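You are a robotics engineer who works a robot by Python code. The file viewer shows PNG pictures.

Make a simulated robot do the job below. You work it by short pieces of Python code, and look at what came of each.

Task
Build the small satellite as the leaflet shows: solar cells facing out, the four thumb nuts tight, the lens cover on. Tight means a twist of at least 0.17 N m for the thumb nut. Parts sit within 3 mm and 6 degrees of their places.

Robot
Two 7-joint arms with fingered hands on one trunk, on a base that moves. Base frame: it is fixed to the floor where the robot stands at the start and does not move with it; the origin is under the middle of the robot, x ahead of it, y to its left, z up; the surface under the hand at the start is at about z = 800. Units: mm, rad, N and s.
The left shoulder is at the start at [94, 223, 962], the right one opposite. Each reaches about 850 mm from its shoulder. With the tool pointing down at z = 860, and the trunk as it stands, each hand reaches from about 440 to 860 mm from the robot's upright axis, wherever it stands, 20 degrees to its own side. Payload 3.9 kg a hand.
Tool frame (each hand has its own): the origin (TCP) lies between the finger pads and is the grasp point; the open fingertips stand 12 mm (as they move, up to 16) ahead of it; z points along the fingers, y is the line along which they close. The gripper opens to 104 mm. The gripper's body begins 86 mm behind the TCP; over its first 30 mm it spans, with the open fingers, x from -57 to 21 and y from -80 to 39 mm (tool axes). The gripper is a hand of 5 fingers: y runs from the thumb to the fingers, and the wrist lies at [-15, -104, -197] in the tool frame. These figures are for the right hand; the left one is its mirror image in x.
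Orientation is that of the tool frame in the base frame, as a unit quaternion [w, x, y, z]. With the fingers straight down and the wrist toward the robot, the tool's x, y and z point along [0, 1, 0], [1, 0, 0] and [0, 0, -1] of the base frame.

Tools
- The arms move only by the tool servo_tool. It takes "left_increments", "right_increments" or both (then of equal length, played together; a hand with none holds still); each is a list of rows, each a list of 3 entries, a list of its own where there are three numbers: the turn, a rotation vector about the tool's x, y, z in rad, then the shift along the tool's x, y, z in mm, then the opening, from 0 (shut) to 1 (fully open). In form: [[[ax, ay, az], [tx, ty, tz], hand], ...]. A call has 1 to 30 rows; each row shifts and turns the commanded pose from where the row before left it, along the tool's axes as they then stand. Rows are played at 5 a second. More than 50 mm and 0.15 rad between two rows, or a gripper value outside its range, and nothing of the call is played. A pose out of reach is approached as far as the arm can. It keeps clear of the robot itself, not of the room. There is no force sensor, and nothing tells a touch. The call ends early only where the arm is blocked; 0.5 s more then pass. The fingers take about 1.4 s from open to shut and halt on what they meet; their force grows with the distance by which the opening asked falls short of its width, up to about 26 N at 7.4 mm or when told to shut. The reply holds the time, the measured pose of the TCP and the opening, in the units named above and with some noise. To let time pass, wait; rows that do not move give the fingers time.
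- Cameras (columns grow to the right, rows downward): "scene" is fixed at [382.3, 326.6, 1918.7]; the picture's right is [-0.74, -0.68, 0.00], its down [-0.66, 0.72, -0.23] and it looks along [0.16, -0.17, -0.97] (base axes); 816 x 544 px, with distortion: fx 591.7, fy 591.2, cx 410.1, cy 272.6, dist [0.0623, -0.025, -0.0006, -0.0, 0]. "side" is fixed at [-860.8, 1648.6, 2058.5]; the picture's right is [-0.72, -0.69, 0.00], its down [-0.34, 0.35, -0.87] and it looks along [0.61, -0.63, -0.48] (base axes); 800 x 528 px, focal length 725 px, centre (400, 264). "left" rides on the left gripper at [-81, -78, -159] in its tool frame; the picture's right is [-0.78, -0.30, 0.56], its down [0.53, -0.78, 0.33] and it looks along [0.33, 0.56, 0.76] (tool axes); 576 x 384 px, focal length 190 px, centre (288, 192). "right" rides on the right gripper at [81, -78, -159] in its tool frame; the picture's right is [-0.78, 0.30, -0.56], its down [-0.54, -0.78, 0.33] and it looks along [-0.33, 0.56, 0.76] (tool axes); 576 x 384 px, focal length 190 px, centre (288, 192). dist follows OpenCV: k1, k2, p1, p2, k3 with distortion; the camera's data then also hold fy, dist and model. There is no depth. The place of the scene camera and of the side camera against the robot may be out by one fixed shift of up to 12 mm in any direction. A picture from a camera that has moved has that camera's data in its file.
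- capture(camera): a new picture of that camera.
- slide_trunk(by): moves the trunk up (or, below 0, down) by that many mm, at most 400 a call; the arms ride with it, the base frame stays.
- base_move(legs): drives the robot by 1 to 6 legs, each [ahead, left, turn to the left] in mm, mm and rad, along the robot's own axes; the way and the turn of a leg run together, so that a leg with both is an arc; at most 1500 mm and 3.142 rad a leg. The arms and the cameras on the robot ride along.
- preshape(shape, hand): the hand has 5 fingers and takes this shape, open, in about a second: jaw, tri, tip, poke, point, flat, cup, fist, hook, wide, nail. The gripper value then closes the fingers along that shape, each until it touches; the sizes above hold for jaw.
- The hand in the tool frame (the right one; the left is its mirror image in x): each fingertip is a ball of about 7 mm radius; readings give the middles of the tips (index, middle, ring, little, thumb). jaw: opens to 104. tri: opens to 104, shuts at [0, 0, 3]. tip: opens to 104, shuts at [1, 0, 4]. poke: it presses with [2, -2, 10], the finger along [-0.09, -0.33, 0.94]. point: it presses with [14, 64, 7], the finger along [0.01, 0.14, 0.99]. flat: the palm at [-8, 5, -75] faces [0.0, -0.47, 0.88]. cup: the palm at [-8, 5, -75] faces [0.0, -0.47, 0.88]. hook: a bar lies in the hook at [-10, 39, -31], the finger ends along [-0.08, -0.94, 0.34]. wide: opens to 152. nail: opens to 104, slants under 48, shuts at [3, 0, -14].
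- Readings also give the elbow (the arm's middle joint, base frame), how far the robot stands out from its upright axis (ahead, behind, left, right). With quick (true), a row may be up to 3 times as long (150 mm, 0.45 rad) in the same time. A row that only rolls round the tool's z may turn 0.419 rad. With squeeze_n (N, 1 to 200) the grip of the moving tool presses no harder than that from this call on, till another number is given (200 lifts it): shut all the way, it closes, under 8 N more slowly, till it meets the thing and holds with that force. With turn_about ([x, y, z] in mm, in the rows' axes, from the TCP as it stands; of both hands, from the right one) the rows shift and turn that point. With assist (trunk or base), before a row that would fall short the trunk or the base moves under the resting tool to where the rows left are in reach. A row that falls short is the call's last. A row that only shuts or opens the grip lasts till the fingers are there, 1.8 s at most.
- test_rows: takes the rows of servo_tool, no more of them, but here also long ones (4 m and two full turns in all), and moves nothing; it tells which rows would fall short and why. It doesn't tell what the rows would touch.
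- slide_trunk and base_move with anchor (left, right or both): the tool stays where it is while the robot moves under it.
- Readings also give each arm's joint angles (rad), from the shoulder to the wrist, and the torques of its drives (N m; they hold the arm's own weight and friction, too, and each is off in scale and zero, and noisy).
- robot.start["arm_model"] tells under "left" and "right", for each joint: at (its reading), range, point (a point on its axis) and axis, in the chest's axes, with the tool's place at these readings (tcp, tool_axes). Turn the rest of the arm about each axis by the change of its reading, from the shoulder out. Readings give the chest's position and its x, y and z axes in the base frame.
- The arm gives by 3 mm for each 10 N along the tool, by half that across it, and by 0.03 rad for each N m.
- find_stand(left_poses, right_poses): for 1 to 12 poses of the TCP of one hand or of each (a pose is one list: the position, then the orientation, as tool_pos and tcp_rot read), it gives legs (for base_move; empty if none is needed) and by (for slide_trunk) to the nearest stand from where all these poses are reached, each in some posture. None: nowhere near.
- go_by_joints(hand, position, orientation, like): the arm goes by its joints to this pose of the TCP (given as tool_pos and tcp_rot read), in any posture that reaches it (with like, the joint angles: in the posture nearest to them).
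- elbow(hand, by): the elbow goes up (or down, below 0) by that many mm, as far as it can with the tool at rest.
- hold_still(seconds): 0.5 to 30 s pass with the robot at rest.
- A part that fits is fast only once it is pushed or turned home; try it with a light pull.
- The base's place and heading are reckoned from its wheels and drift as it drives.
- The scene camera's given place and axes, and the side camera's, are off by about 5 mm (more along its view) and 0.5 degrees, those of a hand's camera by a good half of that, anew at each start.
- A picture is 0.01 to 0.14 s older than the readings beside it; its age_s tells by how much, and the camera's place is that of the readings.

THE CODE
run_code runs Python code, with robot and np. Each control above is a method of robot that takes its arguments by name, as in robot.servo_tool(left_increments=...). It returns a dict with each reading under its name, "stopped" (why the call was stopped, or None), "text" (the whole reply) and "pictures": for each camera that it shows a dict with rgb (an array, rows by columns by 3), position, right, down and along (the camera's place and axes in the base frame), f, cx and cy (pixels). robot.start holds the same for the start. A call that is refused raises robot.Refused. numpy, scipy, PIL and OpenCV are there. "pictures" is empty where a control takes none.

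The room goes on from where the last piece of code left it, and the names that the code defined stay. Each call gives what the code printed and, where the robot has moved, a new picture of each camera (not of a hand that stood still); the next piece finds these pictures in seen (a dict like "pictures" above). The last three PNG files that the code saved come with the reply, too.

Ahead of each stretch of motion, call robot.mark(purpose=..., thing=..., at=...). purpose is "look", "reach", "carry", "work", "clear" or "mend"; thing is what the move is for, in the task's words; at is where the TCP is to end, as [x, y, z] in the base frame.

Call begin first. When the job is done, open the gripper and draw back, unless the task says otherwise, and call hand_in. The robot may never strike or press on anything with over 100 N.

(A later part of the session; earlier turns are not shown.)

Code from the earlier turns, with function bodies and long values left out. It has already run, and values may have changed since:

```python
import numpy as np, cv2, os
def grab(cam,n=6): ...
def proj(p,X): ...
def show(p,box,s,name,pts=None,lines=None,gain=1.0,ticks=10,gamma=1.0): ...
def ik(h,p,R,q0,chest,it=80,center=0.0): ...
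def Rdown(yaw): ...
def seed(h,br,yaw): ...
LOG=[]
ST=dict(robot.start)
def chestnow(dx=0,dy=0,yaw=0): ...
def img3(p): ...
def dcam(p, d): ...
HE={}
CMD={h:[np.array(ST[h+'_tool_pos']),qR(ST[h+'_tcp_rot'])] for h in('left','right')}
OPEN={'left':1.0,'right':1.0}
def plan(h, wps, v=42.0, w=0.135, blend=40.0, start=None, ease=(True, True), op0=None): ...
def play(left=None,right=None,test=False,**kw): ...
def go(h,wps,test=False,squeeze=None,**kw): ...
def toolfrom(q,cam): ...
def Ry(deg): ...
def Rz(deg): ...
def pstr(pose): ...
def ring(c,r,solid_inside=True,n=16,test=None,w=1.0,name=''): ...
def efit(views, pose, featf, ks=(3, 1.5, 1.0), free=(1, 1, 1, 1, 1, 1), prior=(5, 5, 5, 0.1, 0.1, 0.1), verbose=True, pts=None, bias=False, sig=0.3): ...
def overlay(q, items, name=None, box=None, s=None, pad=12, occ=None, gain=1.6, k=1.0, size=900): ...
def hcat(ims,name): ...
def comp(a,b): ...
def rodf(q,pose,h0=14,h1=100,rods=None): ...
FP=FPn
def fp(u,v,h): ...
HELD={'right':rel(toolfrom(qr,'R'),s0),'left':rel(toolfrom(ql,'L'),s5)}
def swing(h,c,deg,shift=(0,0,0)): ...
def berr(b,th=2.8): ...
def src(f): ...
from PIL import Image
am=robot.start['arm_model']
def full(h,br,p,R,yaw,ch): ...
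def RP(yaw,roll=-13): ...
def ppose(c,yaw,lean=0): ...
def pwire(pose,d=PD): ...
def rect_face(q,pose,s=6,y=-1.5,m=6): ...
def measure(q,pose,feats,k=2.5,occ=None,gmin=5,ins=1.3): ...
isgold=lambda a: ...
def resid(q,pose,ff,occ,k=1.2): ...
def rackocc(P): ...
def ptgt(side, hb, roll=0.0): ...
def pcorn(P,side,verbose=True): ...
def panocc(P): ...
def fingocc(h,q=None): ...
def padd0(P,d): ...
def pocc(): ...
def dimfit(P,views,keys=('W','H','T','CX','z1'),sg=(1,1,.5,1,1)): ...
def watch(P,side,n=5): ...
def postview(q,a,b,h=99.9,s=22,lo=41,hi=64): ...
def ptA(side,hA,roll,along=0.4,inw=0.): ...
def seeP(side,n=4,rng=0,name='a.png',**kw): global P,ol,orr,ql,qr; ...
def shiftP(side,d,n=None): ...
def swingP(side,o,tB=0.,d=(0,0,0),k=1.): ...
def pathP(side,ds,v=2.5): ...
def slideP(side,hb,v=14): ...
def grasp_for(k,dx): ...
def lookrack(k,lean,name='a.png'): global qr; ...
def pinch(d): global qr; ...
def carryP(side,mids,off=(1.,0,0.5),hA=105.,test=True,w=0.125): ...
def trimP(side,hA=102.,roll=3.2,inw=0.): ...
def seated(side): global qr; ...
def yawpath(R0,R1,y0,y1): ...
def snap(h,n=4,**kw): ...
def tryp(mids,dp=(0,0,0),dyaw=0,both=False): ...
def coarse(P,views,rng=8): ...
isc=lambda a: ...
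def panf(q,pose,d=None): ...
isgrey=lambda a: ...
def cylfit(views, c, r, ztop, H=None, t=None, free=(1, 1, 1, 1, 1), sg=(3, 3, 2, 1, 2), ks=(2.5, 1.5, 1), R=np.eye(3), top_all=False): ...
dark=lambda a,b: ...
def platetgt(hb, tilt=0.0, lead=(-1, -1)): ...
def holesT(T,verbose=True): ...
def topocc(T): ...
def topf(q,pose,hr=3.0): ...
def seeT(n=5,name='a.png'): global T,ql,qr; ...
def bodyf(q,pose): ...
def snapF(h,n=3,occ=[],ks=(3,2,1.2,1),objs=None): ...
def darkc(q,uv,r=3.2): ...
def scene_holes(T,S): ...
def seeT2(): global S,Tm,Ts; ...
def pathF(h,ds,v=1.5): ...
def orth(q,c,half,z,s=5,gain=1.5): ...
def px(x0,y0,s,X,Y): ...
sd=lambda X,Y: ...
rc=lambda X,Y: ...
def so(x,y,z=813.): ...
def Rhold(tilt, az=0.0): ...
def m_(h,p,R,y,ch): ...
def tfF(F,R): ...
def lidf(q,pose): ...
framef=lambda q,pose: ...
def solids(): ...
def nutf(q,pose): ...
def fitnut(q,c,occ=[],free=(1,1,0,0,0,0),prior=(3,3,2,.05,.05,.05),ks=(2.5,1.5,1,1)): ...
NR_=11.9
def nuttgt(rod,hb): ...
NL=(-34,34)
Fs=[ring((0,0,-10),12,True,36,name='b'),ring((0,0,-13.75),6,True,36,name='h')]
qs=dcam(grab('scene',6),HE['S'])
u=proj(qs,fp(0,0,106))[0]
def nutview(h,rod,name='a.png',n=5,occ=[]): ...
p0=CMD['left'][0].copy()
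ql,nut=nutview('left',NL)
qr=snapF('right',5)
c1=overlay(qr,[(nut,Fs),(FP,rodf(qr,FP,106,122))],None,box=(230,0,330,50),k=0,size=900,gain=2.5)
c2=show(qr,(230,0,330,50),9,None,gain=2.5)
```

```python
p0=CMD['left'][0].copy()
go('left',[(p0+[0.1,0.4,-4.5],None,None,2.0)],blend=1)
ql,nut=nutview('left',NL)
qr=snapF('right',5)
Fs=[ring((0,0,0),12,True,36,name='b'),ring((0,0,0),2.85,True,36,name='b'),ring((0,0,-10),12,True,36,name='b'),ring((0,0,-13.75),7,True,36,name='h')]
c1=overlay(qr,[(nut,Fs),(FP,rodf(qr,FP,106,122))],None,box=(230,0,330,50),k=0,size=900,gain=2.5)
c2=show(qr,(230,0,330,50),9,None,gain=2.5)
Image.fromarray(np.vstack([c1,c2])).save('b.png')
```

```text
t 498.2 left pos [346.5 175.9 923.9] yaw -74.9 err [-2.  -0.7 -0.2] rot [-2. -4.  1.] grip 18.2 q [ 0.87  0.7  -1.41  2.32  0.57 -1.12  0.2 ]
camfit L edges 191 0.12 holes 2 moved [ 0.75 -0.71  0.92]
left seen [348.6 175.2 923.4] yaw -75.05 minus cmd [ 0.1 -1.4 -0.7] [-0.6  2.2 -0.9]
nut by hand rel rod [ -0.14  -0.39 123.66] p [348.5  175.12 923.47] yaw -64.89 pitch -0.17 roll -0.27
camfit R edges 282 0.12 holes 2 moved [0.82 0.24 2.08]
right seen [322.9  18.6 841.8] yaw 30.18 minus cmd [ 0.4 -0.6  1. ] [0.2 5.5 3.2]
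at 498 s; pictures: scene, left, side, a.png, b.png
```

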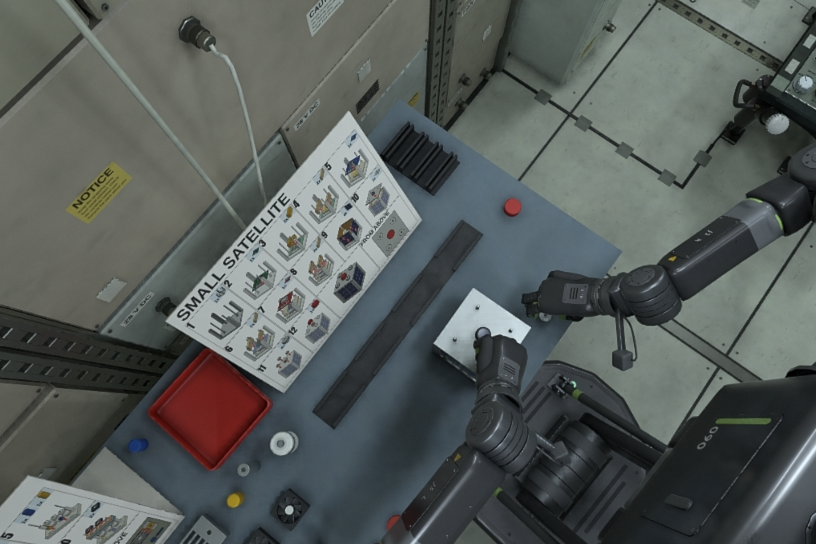

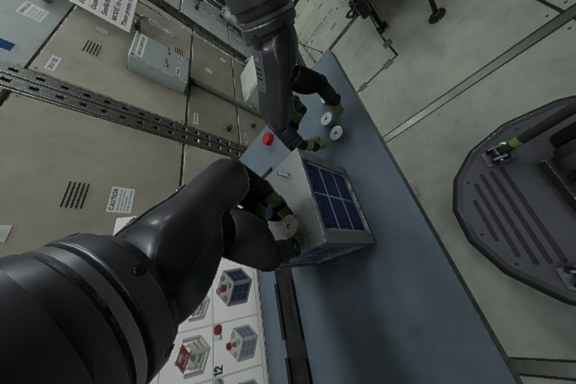

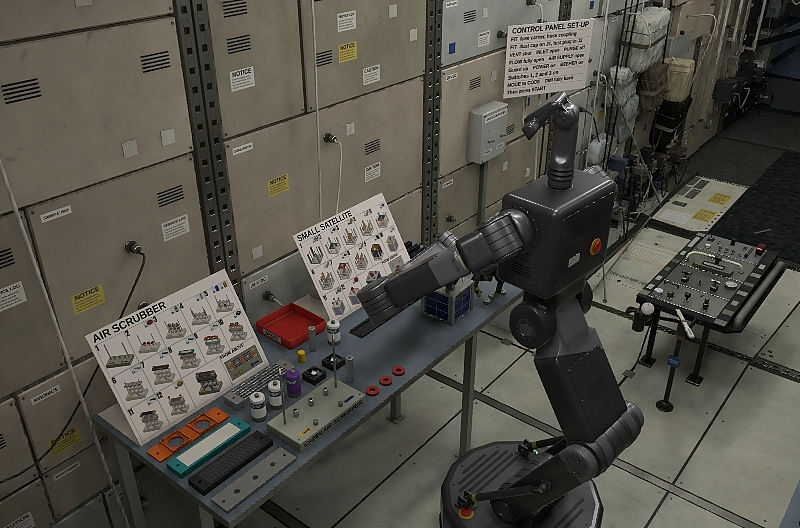

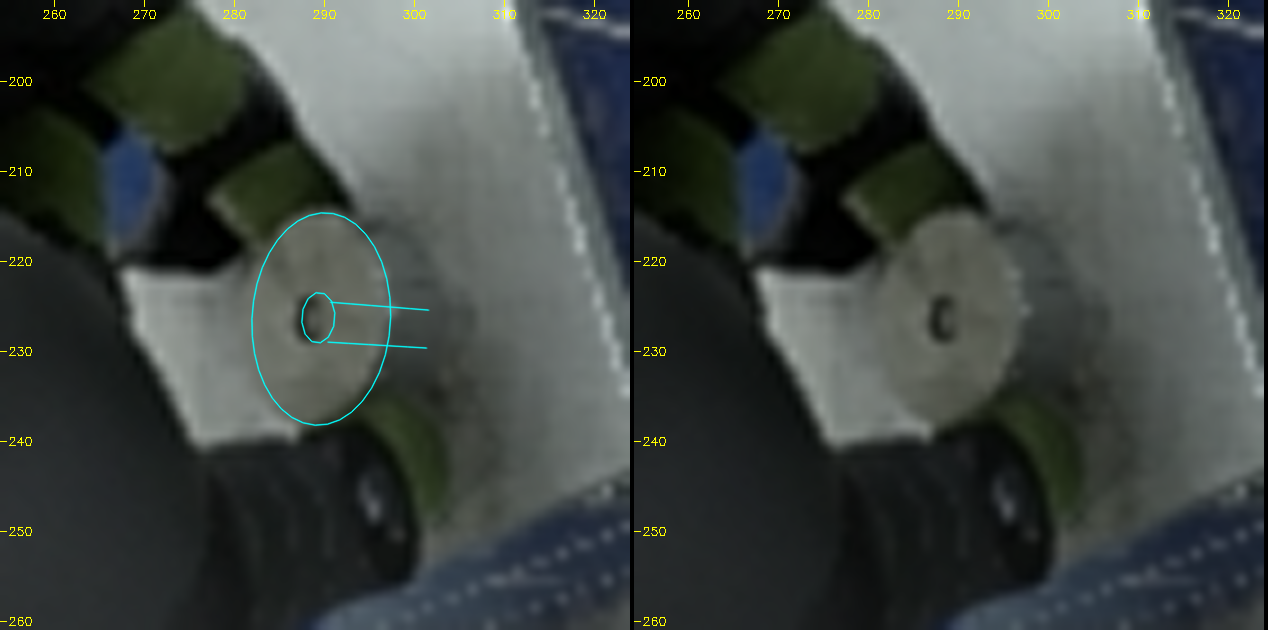

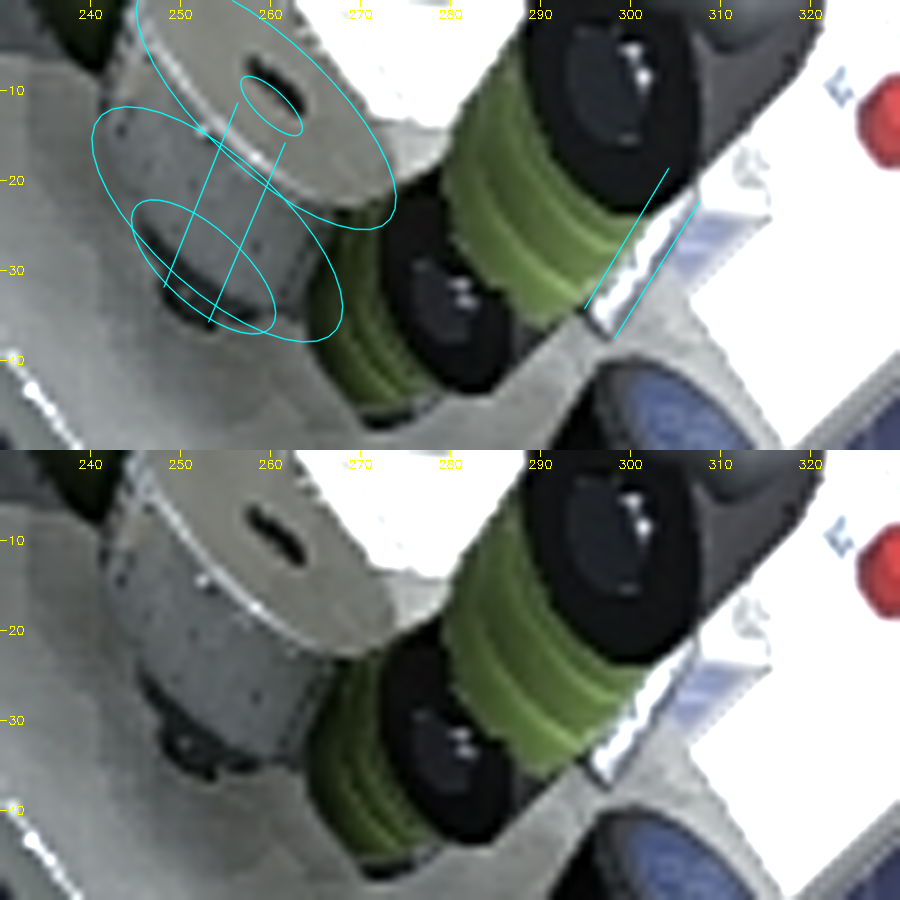

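```python
def nutfit2(views,c):
    return efit(views,(np.array(c,float),np.eye(3)),lambda q,ps:[ring((0,0,0),NR_,True,36,name='rim')],ks=(2.5,1.5,1,1),free=(1,1,1,0,0,0),prior=(1,1,3,.05,.05,.05))
n2=nutfit2([(ql,fingocc('left',ql)),(qr,fingocc('left',ql))],nut[0]+[0,0,1]); print((n2[0]-fp(*NL,0))@FP[1])
print(ST['left_fingertips'])
p,R=CMD['left']; 
for t in ST['left_fingertips']: print((( toolfrom(ql,'L')[0]+R@np.array(t))-fp(*NL,0)).round(1))
c=p+R@HELD['left'][0]
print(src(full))
for d in range(0,-150,-15):
    pp,RR=swing('left',c,d); print(d,full('left','B',pp,RR,-75+d,chestnow()))
```

```text
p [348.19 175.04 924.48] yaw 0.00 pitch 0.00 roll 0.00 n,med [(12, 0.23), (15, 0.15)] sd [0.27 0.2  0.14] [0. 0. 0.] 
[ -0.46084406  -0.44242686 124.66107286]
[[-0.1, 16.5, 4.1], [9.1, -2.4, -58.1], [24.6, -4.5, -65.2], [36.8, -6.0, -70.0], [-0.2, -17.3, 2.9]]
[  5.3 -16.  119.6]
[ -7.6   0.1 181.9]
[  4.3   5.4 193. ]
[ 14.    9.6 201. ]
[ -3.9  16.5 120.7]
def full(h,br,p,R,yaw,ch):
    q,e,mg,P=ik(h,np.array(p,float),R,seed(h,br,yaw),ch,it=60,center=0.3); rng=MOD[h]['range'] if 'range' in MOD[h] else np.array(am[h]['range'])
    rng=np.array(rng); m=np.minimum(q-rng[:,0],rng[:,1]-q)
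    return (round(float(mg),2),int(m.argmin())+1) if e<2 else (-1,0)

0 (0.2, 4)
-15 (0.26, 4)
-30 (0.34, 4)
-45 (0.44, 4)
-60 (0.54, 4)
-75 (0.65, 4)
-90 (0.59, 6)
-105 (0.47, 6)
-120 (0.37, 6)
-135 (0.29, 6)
at 498 s; pictures: none, as the robot has not moved
```

```python
def turn(h,c,deg,dz=0,w=0.3,op=None,shift=(0,0,0),ease=True):
    # poses for a swing about the upright through c
    N=max(2,int(np.ceil(abs(np.radians(deg))/w+(1 if ease else 0)))); g=np.linspace(0,N,N*50+1); vel=np.minimum(1,np.minimum(g,N-g)/1.0)+1e-6 if ease else g*0+1
    s=np.r_[0,np.cumsum((vel[1:]+vel[:-1])/2)]; s=(s/s[-1])[50::50]
    return [swing(h,c,deg*f,np.array(shift,float)*f+[0,0,dz*f])+(OPEN[h] if op is None else op,) for f in s]
robot.mark(purpose='work',thing='thumb nut',at=fp(*NL,122.5).round(1).tolist())
cL=CMD['left'][0]+CMD['left'][1]@HELD['left'][0]+[0.1,0.3,0]
ql0,qr0=ql,qr
play(left=turn('left',cL,-70,dz=-0.3,w=0.14))
ql,nut=nutview('left',NL)
qr=snapF('right',5)
n2=nutfit2([(ql,fingocc('left',ql)),(qr,fingocc('left',ql))],nut[0]+[0,0,1]); print((n2[0]-fp(*NL,0))@FP[1])
c1=overlay(qr,[(n2,Fs),(FP,rodf(qr,FP,106,122))],None,box=(230,0,330,50),k=0,size=900,gain=2.5)
c2=show(qr,(230,0,330,50),9,None,gain=2.5)
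Image.fromarray(np.vstack([c1,c2])).save('b.png')
```

```text
t 500.7 left pos [346.5 175.7 923.5] yaw -144.8 err [-1.8 -1.  -0.3] rot [-4. -3.  3.] grip 18.5 q [ 1.19  0.64 -1.56  1.9   1.82 -1.08 -1.54]
camfit L edges 201 0.13 holes 0 moved [-1.02  1.28  0.61]
left seen [347.8 177.  923.6] yaw -144.84 minus cmd [-0.5  0.3 -0.2] [-6.5  0.8  2.7]
nut by hand rel rod [ -0.73   1.69 123.86] p [347.69 177.13 923.68] yaw -134.68 pitch -0.49 roll 0.09
camfit R edges 294 0.12 holes 2 moved [1.2  0.17 1.03]
right seen [323.2  18.6 841.2] yaw 30.15 minus cmd [ 0.7 -0.7  0.4] [1.3 6.3 2.7]
p [348.76 176.47 924.43] yaw 0.00 pitch 0.00 roll 0.00 n,med [(16, 0.12), (11, 0.29)] sd [0.19 0.15 0.11] [0. 0. 0.] 
[  0.26185282   0.91187589 124.61767833]
at 501 s; pictures: scene, left, side, a.png, b.png
```

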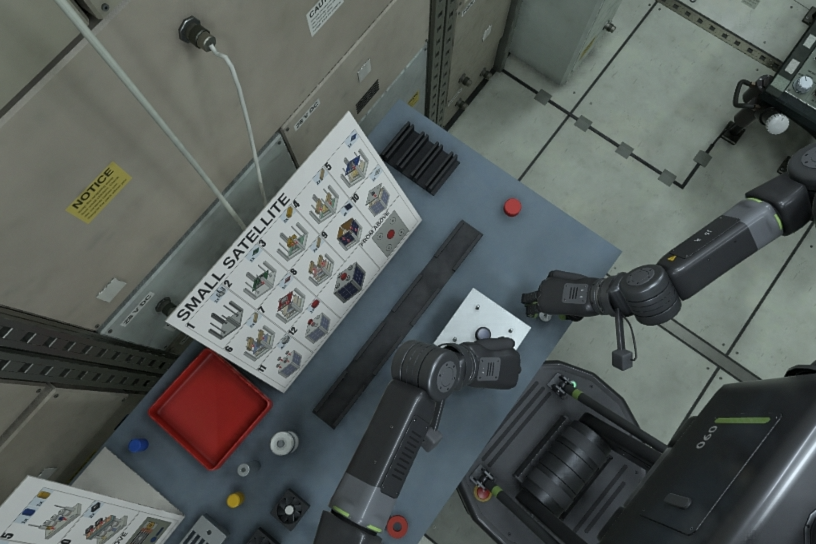

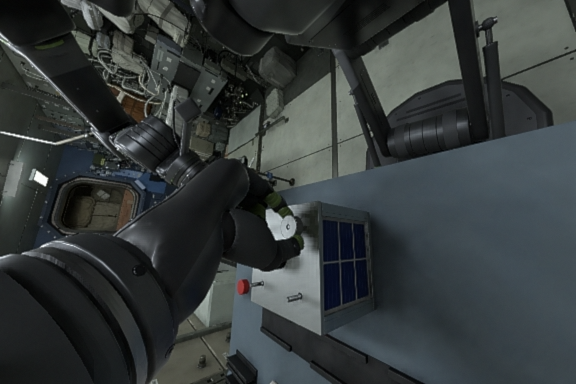

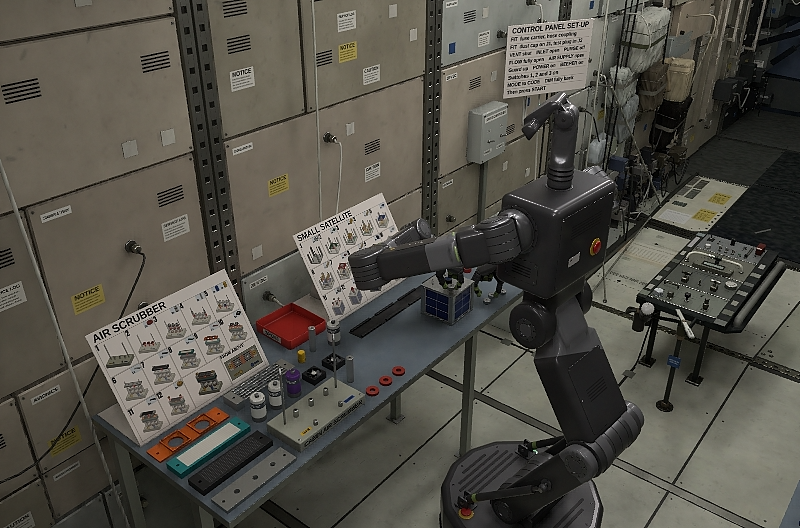

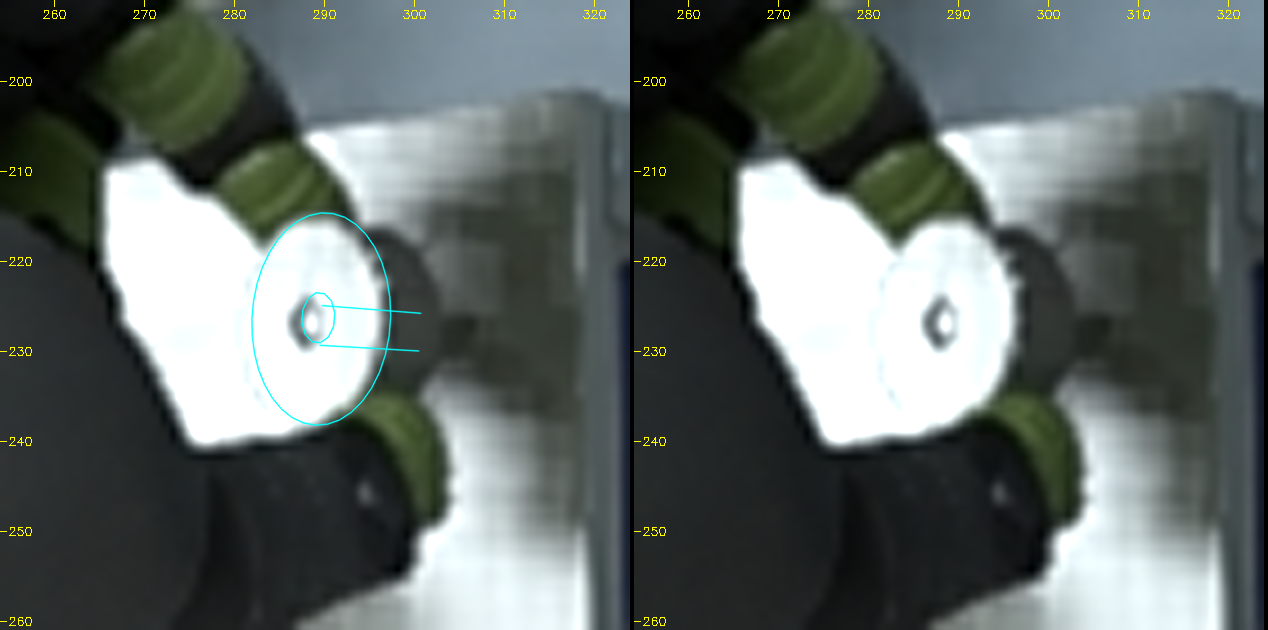

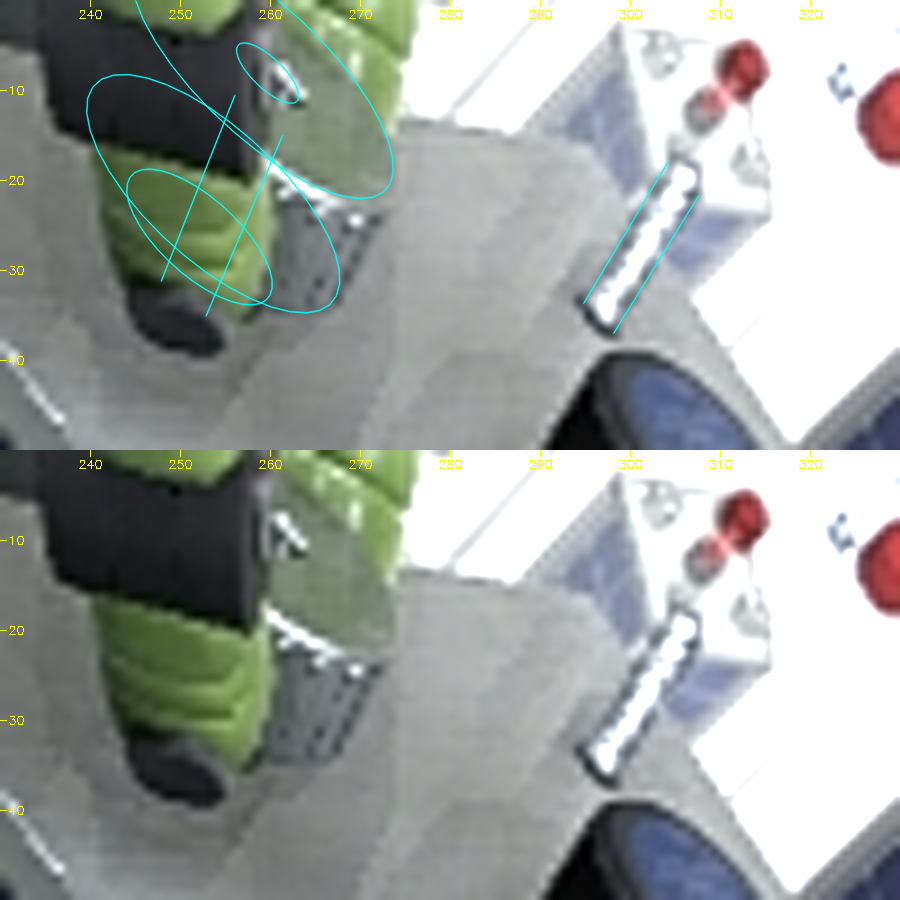

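```python
def flowat(qa,qb,box):
    x0,y0,x1,y1=box; A=img3(qa).mean(2)[y0:y1,x0:x1].astype(np.float32); B=img3(qb).mean(2)[y0:y1,x0:x1].astype(np.float32)
    w=np.eye(2,3,dtype=np.float32); cc,w=cv2.findTransformECC(A,B,w,cv2.MOTION_TRANSLATION,(3,100,1e-6),None,1); return w[:,2].round(2),round(cc,3)
for nm,b in dict(nut1=(260,215,290,245),nut3=(296,277,326,310),base=(100,190,170,240),leaf=(400,20,480,90),panelN=(215,70,275,140),lens=(284,38,322,80),rodNR=(293,82,316,110),rodFR=(330,73,352,95),corner=(235,165,262,190)).items(): print(nm,flowat(qr0,qr,b))
c1=show(qr0,(235,0,285,45),14,None,gain=2.5); c2=show(qr,(235,0,285,45),14,None,gain=2.5); hcat([c1,c2],'a.png')
u=proj(ql,nut[0])[0]; b=np.r_[u-20,u+20]
hcat([show(ql0,b,16,None,gain=1.6),show(ql,b,16,None,gain=.9)],'b.png')
```

```text
nut1 (array([-0.15,  0.1 ], dtype=float32), 0.959)
nut3 (array([0.05, 0.24], dtype=float32), 0.981)
base (array([ 0.19, -0.03], dtype=float32), 0.991)
leaf (array([ 0.45, -0.41], dtype=float32), 0.962)
panelN (array([-0.25, -0.31], dtype=float32), 0.979)
lens (array([ 0.11, -0.49], dtype=float32), 0.96)
rodNR (array([ 0.06, -0.5 ], dtype=float32), 0.95)
rodFR (array([ 0.09, -0.39], dtype=float32), 0.929)
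corner (array([-0.2 , -0.09], dtype=float32), 0.934)
at 501 s; pictures: a.png, b.png
```

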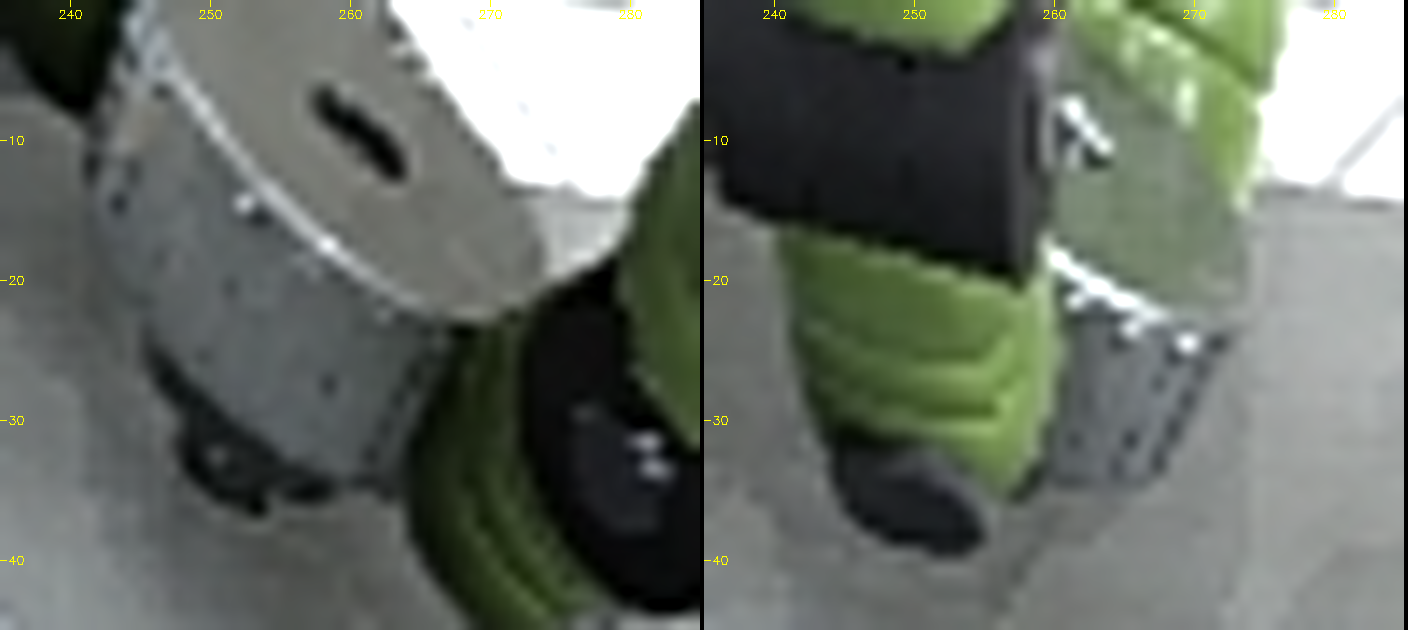

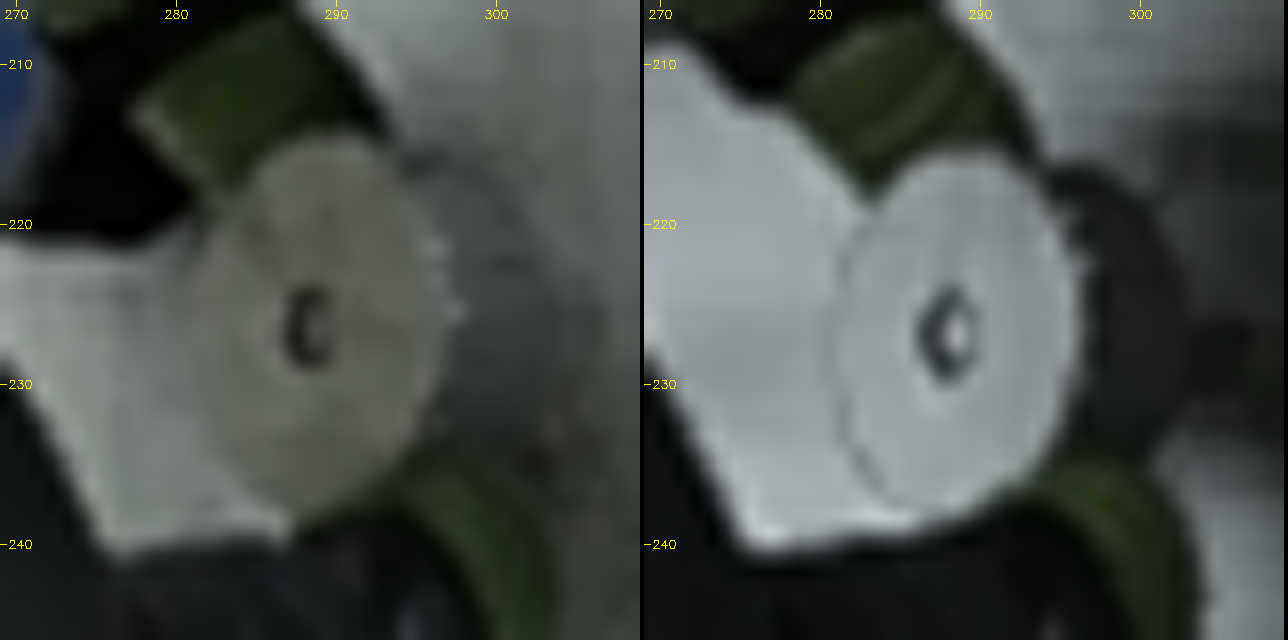

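```python
cL=CMD['left'][0]+CMD['left'][1]@HELD['left'][0]
ql1,qr1=ql,qr
play(left=turn('left',cL,-62,dz=-0.4,w=0.14,shift=(0.5,-1.2,0)))
ql,nut=nutview('left',NL)
qr=snapF('right',5)
n2=nutfit2([(ql,fingocc('left',ql)),(qr,fingocc('left',ql))],nut[0]+[0,0,1]); print((n2[0]-fp(*NL,0))@FP[1])
c1=show(qr0,(235,0,285,45),14,None,gain=2.5); c2=show(qr,(235,0,285,45),14,None,gain=2.5); hcat([c1,c2],'b.png')
for nm,b in dict(leaf=(400,20,480,90),lens=(284,38,322,80),rodNR=(293,82,316,110)).items(): print(nm,flowat(qr0,qr,b))
```

```text
t 503.0 left pos [348.3 174.2 921.7] yaw 152.5 err [-0.3 -1.3 -1.7] rot [ 6.  3. -9.] grip 18.2 q [ 1.26  0.28 -1.61  1.53  1.91 -1.73 -2.43]
camfit L edges 253 0.08 holes 0 moved [-0.08  2.93  0.18]
left seen [349.6 176.4 922.3] yaw 152.70 minus cmd [ 1.   0.9 -1.1] [ 0.1  2.9 -5.2]
nut by hand rel rod [  1.15   0.88 122.54] p [349.64 176.53 922.35] yaw 162.87 pitch -0.35 roll -0.10
camfit R edges 287 0.12 holes 2 moved [-0.15  0.96  2.49]
right seen [323.1  18.3 839. ] yaw 30.15 minus cmd [ 0.5 -0.9 -1.8] [0.3 4.6 2.7]
p [349.15 176.02 923.52] yaw 0.00 pitch 0.00 roll 0.00 n,med [(17, 0.09), (13, 0.19)] sd [0.16 0.13 0.07] [0. 0. 0.] 
[  0.60378678   0.42038186 123.70948203]
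leaf (array([ 1.54, -1.42], dtype=float32), 0.959)
lens (array([ 1.6 , -2.87], dtype=float32), 0.972)
rodNR (array([ 1.64, -2.73], dtype=float32), 0.938)
at 503 s; pictures: scene, left, side, a.png, b.png
```

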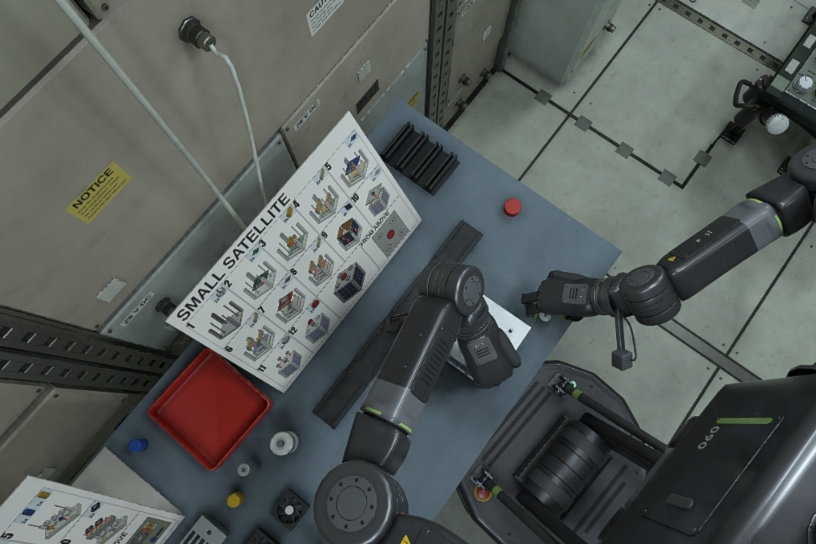

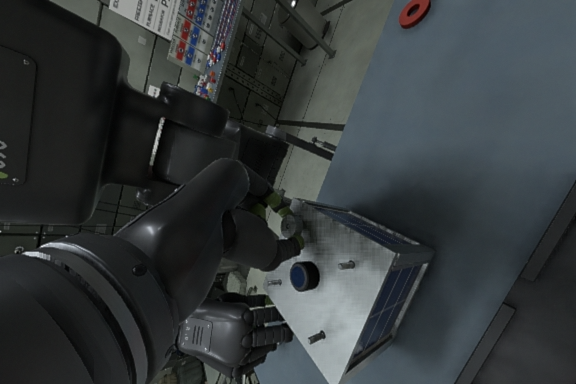

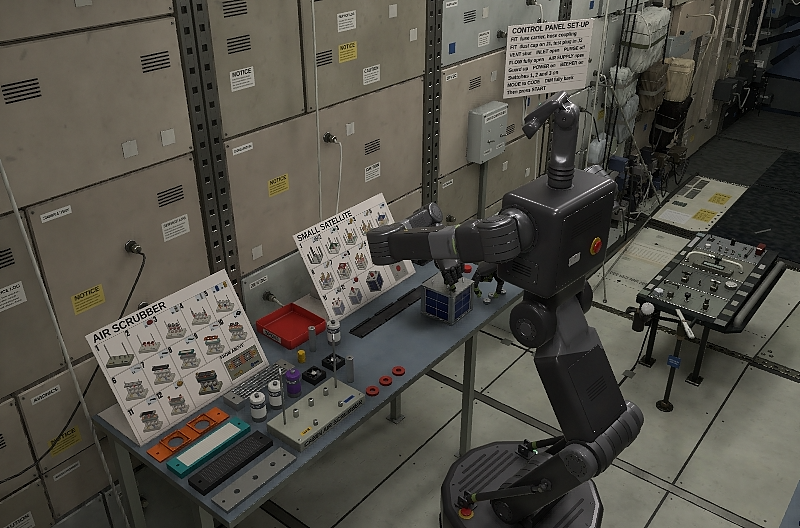

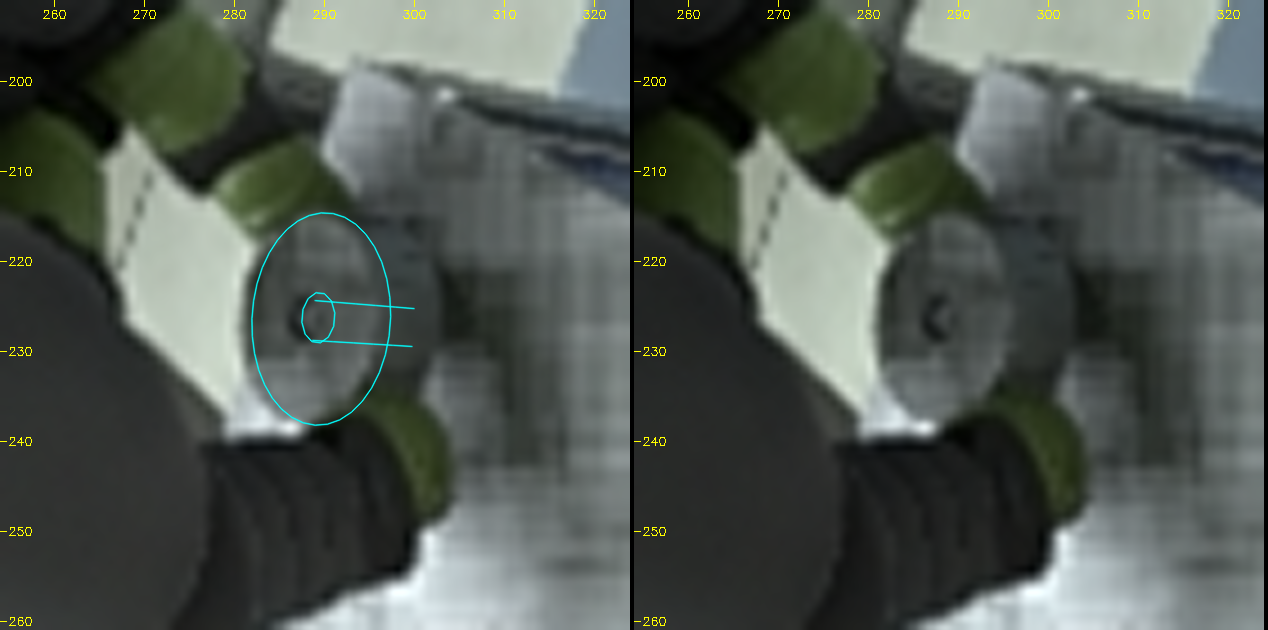

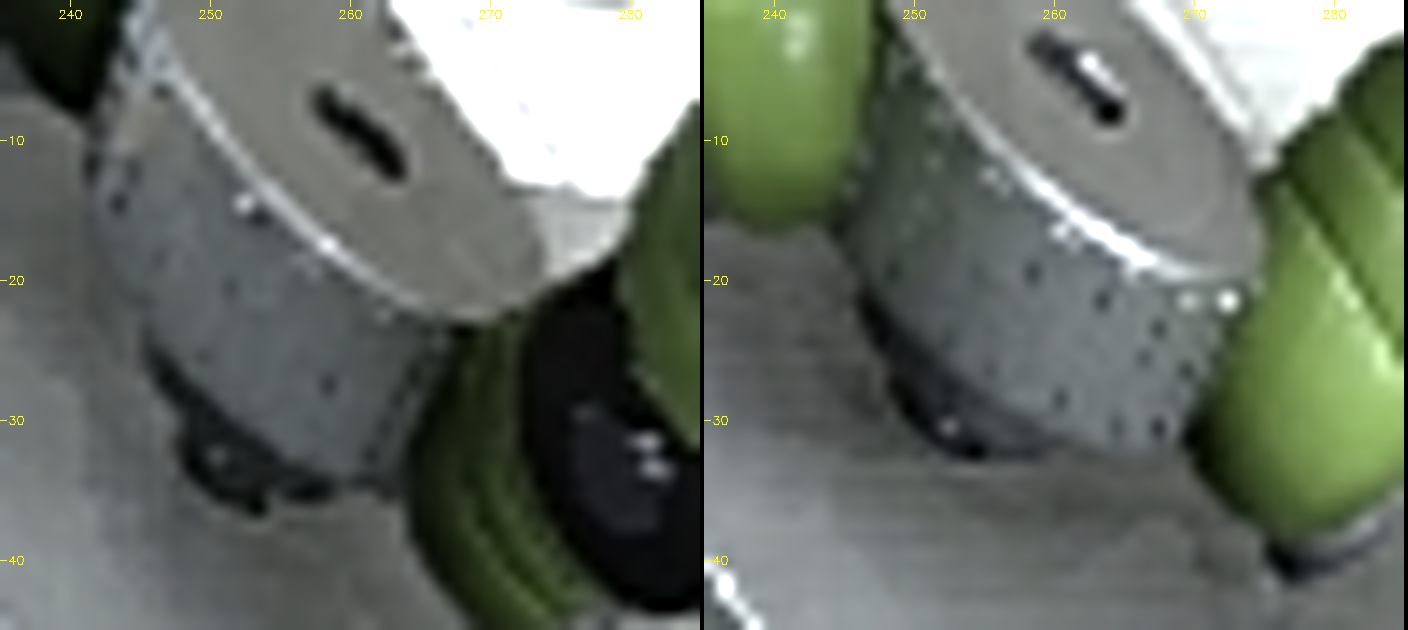

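```python
print([k for k in LOG[-1].keys()])
for r in LOG[-7:]:
    print(round(r['time'],1) if 'time' in r else '', {k:(np.round(v,3).tolist() if not isinstance(v,(str,dict,type(None))) else v) for k,v in r.items() if 'chest' in k or k in('right_tool_pos','right_joints','right_joint_angles')})
print(LOG[-1]['text'])
print(CMD['right'])
```

```text
['stopped', 'text', 't', 'left_tool_pos', 'left_tcp_rot', 'left_grip_width', 'left_shape', 'left_fingertips', 'left_joint angles', 'left_joint torques', 'left_elbow', 'right_tool_pos', 'right_tcp_rot', 'right_grip_width', 'right_shape', 'right_fingertips', 'right_joint angles', 'right_joint torques', 'right_elbow', "left joints allow a turn about the tool's z of", 'trunk travel left (down, up)', 'robot x, y, heading', 'stands out', 'chest position', 'chest axes']
 {'right_tool_pos': [323.3, 20.4, 840.1], 'chest position': [11.4, 149.6, 1258.8], 'chest axes': [[1.0, 0.002, -0.003], [-0.002, 1.0, -0.001], [0.003, 0.001, 1.0]]}
 {'right_tool_pos': [322.7, 18.9, 840.2], 'chest position': [10.7, 147.4, 1258.9], 'chest axes': [[1.0, 0.003, -0.003], [-0.003, 1.0, 0.0], [0.003, -0.0, 1.0]]}
 {'right_tool_pos': [322.7, 18.9, 840.2], 'chest position': [10.7, 147.5, 1258.9], 'chest axes': [[1.0, 0.003, -0.003], [-0.003, 1.0, 0.0], [0.003, -0.0, 1.0]]}
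 {'right_tool_pos': [322.8, 19.0, 840.2], 'chest position': [10.8, 147.5, 1258.9], 'chest axes': [[1.0, 0.003, -0.003], [-0.003, 1.0, 0.0], [0.003, -0.0, 1.0]]}
 {'right_tool_pos': [322.8, 18.8, 840.2], 'chest position': [10.9, 147.3, 1259.0], 'chest axes': [[1.0, 0.002, -0.003], [-0.002, 1.0, 0.001], [0.003, -0.001, 1.0]]}
 {'right_tool_pos': [323.2, 18.6, 840.0], 'chest position': [10.2, 146.7, 1258.4], 'chest axes': [[1.0, 0.002, -0.004], [-0.002, 1.0, 0.001], [0.004, -0.001, 1.0]]}
 {'right_tool_pos': [323.1, 19.3, 836.5], 'chest position': [11.0, 147.0, 1259.5], 'chest axes': [[1.0, 0.003, -0.003], [-0.003, 1.0, 0.001], [0.003, -0.001, 1.0]]}
t: 503.0
left_tool_pos: [348.3, 174.2, 921.7]
left_tcp_rot: [-0.119, -0.514, 0.847, -0.069]
left_grip_width: 18.2
left_shape: tip
left_fingertips: [[-0.1, 16.5, 4.1], [9.1, -2.0, -58.8], [24.6, -4.5, -65.2], [36.9, -5.1, -70.1], [-0.2, -17.3, 2.9]]
left_joint angles: [1.265, 0.278, -1.611, 1.531, 1.913, -1.733, -2.428]
left_joint torques: [11.85, -0.79, 4.49, 1.16, 0.01, 0.16, -0.07]
left_elbow: [355.1, 441.5, 1158.6]
right_tool_pos: [323.1, 19.3, 836.5]
right_tcp_rot: [-0.001, 0.499, 0.867, 0.0]
right_grip_width: 35.9
right_shape: tri
right_fingertips: [[7.8, 26.3, 4.3], [-9.3, 24.9, 3.7], [-25.2, -6.8, -56.5], [-36.5, -7.7, -62.2], [-0.5, -27.0, 3.2]]
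right_joint angles: [0.562, 0.97, -1.408, 2.299, 0.162, -1.03, 1.002]
right_joint torques: [5.43, 5.91, 5.81, 5.92, -0.55, 0.36, 0.05]
right_elbow: [161.2, -331.3, 1086.9]
left joints allow a turn about the tool's z of: [0.873, -2.094]
trunk travel left (down, up): [-368.0, 23.0]
robot x, y, heading: [40.2, 148.7, 0.002]
stands out: [478.0, 319.0, 354.0, 550.0]
chest position: [11.0, 147.0, 1259.5]
chest axes: [[1.0, 0.0026, -0.0028], [-0.0026, 1.0, 0.0009], [0.0028, -0.0009, 1.0]]
[array([322.5572901 ,  19.23339901, 840.8       ]), array([[-0.5      ,  0.8660254,  0.       ],
       [ 0.8660254,  0.5      ,  0.       ],
       [ 0.       ,  0.       , -1.       ]])]
at 503 s; pictures: none, as the robot has not moved
```

```python
for r in LOG[-7:]:
    print(r['t'],r['right_joint angles'],r['right_joint torques'],r['right_elbow'],r['trunk travel left (down, up)'])
for r in LOG[-7:]:
    print(r['t'],r['left_joint angles'],r['left_joint torques'])
print(np.array(am['right']['range']) if 'range' in am['right'] else am['right'])
r=robot.capture(camera='right'); print([k for k in r.keys()]); print(r['text'][:600])
```

```text
488.8 [0.567, 0.972, -1.407, 2.307, 0.169, -1.037, 1.0] [5.72, 6.22, 5.74, 5.75, -0.58, 0.33, 0.03] [163.3, -336.1, 1089.1] [-368.0, 23.0]
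494.2 [0.569, 0.974, -1.407, 2.309, 0.171, -1.04, 1.0] [5.91, 6.75, 5.7, 5.76, -0.63, 0.33, 0.02] [162.4, -335.3, 1086.3] [-368.0, 23.0]
495.6 [0.569, 0.974, -1.407, 2.309, 0.171, -1.04, 1.0] [5.8, 6.38, 5.72, 5.87, -0.58, 0.37, -0.01] [162.4, -335.3, 1086.3] [-368.0, 23.0]
496.9 [0.569, 0.974, -1.407, 2.309, 0.171, -1.04, 1.0] [5.62, 6.47, 5.6, 5.6, -0.63, 0.36, 0.05] [162.4, -335.3, 1086.3] [-368.0, 23.0]
498.2 [0.569, 0.974, -1.407, 2.309, 0.171, -1.04, 1.0] [5.38, 6.32, 5.83, 5.65, -0.61, 0.38, 0.0] [162.4, -335.3, 1086.3] [-368.0, 23.0]
500.7 [0.571, 0.974, -1.405, 2.313, 0.173, -1.042, 0.998] [6.06, 7.23, 5.94, 5.85, -0.54, 0.35, -0.02] [163.3, -334.7, 1084.6] [-368.0, 23.0]
503.0 [0.562, 0.97, -1.408, 2.299, 0.162, -1.03, 1.002] [5.43, 5.91, 5.81, 5.92, -0.55, 0.36, 0.05] [161.2, -331.3, 1086.9] [-368.0, 23.0]
488.8 [1.016, 0.738, -1.105, 0.648, 1.234, -0.6, -0.396] [15.11, 5.75, 4.27, 1.64, 0.03, 0.78, 0.01]
494.2 [0.909, 0.702, -1.388, 2.344, 0.625, -1.148, 0.204] [8.99, 1.1, 5.26, 3.14, -0.37, 0.84, -0.05]
495.6 [0.892, 0.695, -1.398, 2.328, 0.6, -1.136, 0.202] [8.93, 0.21, 5.21, 3.4, -0.43, 0.84, -0.04]
496.9 [0.88, 0.696, -1.403, 2.321, 0.586, -1.126, 0.199] [8.39, 1.28, 4.77, 4.22, -0.22, 0.79, 0.02]
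498.2 [0.871, 0.7, -1.407, 2.316, 0.574, -1.115, 0.195] [7.77, 0.94, 3.96, 3.58, 0.21, 0.28, 0.08]
500.7 [1.19, 0.641, -1.557, 1.902, 1.817, -1.075, -1.538] [11.02, -0.09, 4.59, 2.18, 0.72, -0.45, 0.12]
503.0 [1.265, 0.278, -1.611, 1.531, 1.913, -1.733, -2.428] [11.85, -0.79, 4.49, 1.16, 0.01, 0.16, -0.07]
[[-1.15192  2.96706]
 [-0.40143  2.56563]
 [-2.56563  2.56563]
 [ 0.03491  2.51327]
 [-2.86234  2.86234]
 [-2.00713  2.00713]
 [-3.00197  3.00197]]
['stopped', 'text', 'taken', 'pictures']
taken
at 503 s; pictures: none, as the robot has not moved
```

```python
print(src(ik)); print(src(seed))
RH=Rhold(15); PH=fp(0,53,70); PRE=PH-55*RH[:,2]
p0,R0=CMD['left']
Rm=Rdown(-100)@Ry(16)
Rm=Rz(107)@R0
wpsL=[(p0+[0,0,30],None,None,15),(p0+[5,35,55],Rz(45)@R0,None,25),(np.array([362,262,975.]),Rm,0.6,30),(PRE,RH,1.0,25)]
o=OPEN['left']; OPEN['left']=0.36
PL=plan('left',wpsL,blend=25,w=0.145); OPEN['left']=o
q=np.array(ST['left_joint angles'])
for i,(p,R,o) in enumerate(PL):
    q,e,mg,P=ik('left',p,R,q,chestnow(),it=30,center=0.1)
    if i%3==0 or i==len(PL)-1: print(i,p.round(0),round(e,1),round(mg,2),q.round(2),'elbow',P[3].round(0),'wrist',P[5].round(0),'cam',(p+R@[-81,-78,-159]).round(0))
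play(left=PL,test=True)
```

```text
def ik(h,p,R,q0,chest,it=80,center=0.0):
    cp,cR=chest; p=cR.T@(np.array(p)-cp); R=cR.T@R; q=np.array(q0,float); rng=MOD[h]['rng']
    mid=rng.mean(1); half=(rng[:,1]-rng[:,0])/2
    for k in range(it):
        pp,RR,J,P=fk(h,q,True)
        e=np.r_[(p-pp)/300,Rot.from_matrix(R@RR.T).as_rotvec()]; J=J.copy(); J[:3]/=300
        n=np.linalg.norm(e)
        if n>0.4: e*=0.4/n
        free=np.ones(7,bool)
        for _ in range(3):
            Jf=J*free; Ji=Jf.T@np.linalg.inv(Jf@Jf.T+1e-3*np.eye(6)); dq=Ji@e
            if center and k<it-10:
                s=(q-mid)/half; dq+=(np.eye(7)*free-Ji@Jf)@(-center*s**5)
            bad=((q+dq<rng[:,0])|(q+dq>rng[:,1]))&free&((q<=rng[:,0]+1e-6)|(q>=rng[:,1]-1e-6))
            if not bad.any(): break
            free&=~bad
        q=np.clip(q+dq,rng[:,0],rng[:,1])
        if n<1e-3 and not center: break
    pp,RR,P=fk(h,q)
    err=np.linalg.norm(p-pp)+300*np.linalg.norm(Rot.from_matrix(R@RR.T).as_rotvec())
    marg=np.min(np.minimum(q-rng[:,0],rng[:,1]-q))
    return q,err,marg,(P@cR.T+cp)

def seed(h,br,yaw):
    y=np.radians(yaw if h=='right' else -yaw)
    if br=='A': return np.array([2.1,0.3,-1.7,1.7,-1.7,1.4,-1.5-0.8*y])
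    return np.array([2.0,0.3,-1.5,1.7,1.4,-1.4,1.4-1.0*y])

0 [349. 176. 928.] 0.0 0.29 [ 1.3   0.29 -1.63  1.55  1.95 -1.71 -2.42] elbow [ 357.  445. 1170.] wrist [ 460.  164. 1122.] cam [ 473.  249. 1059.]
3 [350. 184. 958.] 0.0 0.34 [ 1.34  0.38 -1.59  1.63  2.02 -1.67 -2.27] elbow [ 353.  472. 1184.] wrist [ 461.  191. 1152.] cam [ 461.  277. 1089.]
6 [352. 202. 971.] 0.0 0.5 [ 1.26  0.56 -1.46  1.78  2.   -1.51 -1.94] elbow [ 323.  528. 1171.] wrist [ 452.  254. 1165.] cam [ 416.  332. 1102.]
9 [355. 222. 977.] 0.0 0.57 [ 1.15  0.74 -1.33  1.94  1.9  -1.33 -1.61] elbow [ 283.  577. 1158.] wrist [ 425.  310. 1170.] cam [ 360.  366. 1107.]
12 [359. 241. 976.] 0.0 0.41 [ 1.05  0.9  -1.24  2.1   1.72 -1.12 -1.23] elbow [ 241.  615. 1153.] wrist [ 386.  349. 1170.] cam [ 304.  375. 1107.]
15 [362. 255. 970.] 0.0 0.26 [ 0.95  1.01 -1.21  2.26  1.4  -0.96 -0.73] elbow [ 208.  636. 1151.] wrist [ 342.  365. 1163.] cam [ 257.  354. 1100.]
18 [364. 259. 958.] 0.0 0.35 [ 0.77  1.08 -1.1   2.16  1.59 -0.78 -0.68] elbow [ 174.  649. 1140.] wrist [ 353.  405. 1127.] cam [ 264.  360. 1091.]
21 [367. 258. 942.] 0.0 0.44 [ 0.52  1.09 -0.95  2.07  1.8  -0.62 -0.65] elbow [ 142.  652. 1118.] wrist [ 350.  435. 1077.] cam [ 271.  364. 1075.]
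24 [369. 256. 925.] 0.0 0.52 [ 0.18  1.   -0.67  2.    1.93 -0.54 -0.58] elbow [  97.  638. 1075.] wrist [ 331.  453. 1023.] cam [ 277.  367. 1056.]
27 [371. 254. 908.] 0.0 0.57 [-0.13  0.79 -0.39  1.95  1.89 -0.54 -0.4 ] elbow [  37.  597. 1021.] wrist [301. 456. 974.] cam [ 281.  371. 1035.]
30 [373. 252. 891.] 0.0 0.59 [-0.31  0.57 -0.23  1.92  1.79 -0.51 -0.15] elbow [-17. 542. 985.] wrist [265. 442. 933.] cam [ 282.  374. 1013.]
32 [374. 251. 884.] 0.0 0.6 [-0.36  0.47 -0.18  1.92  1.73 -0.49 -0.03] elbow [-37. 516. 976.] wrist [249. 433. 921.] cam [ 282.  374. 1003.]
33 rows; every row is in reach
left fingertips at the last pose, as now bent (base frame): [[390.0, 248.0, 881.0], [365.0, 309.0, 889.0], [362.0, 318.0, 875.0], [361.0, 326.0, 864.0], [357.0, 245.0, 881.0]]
at 503 s; pictures: scene, side
```

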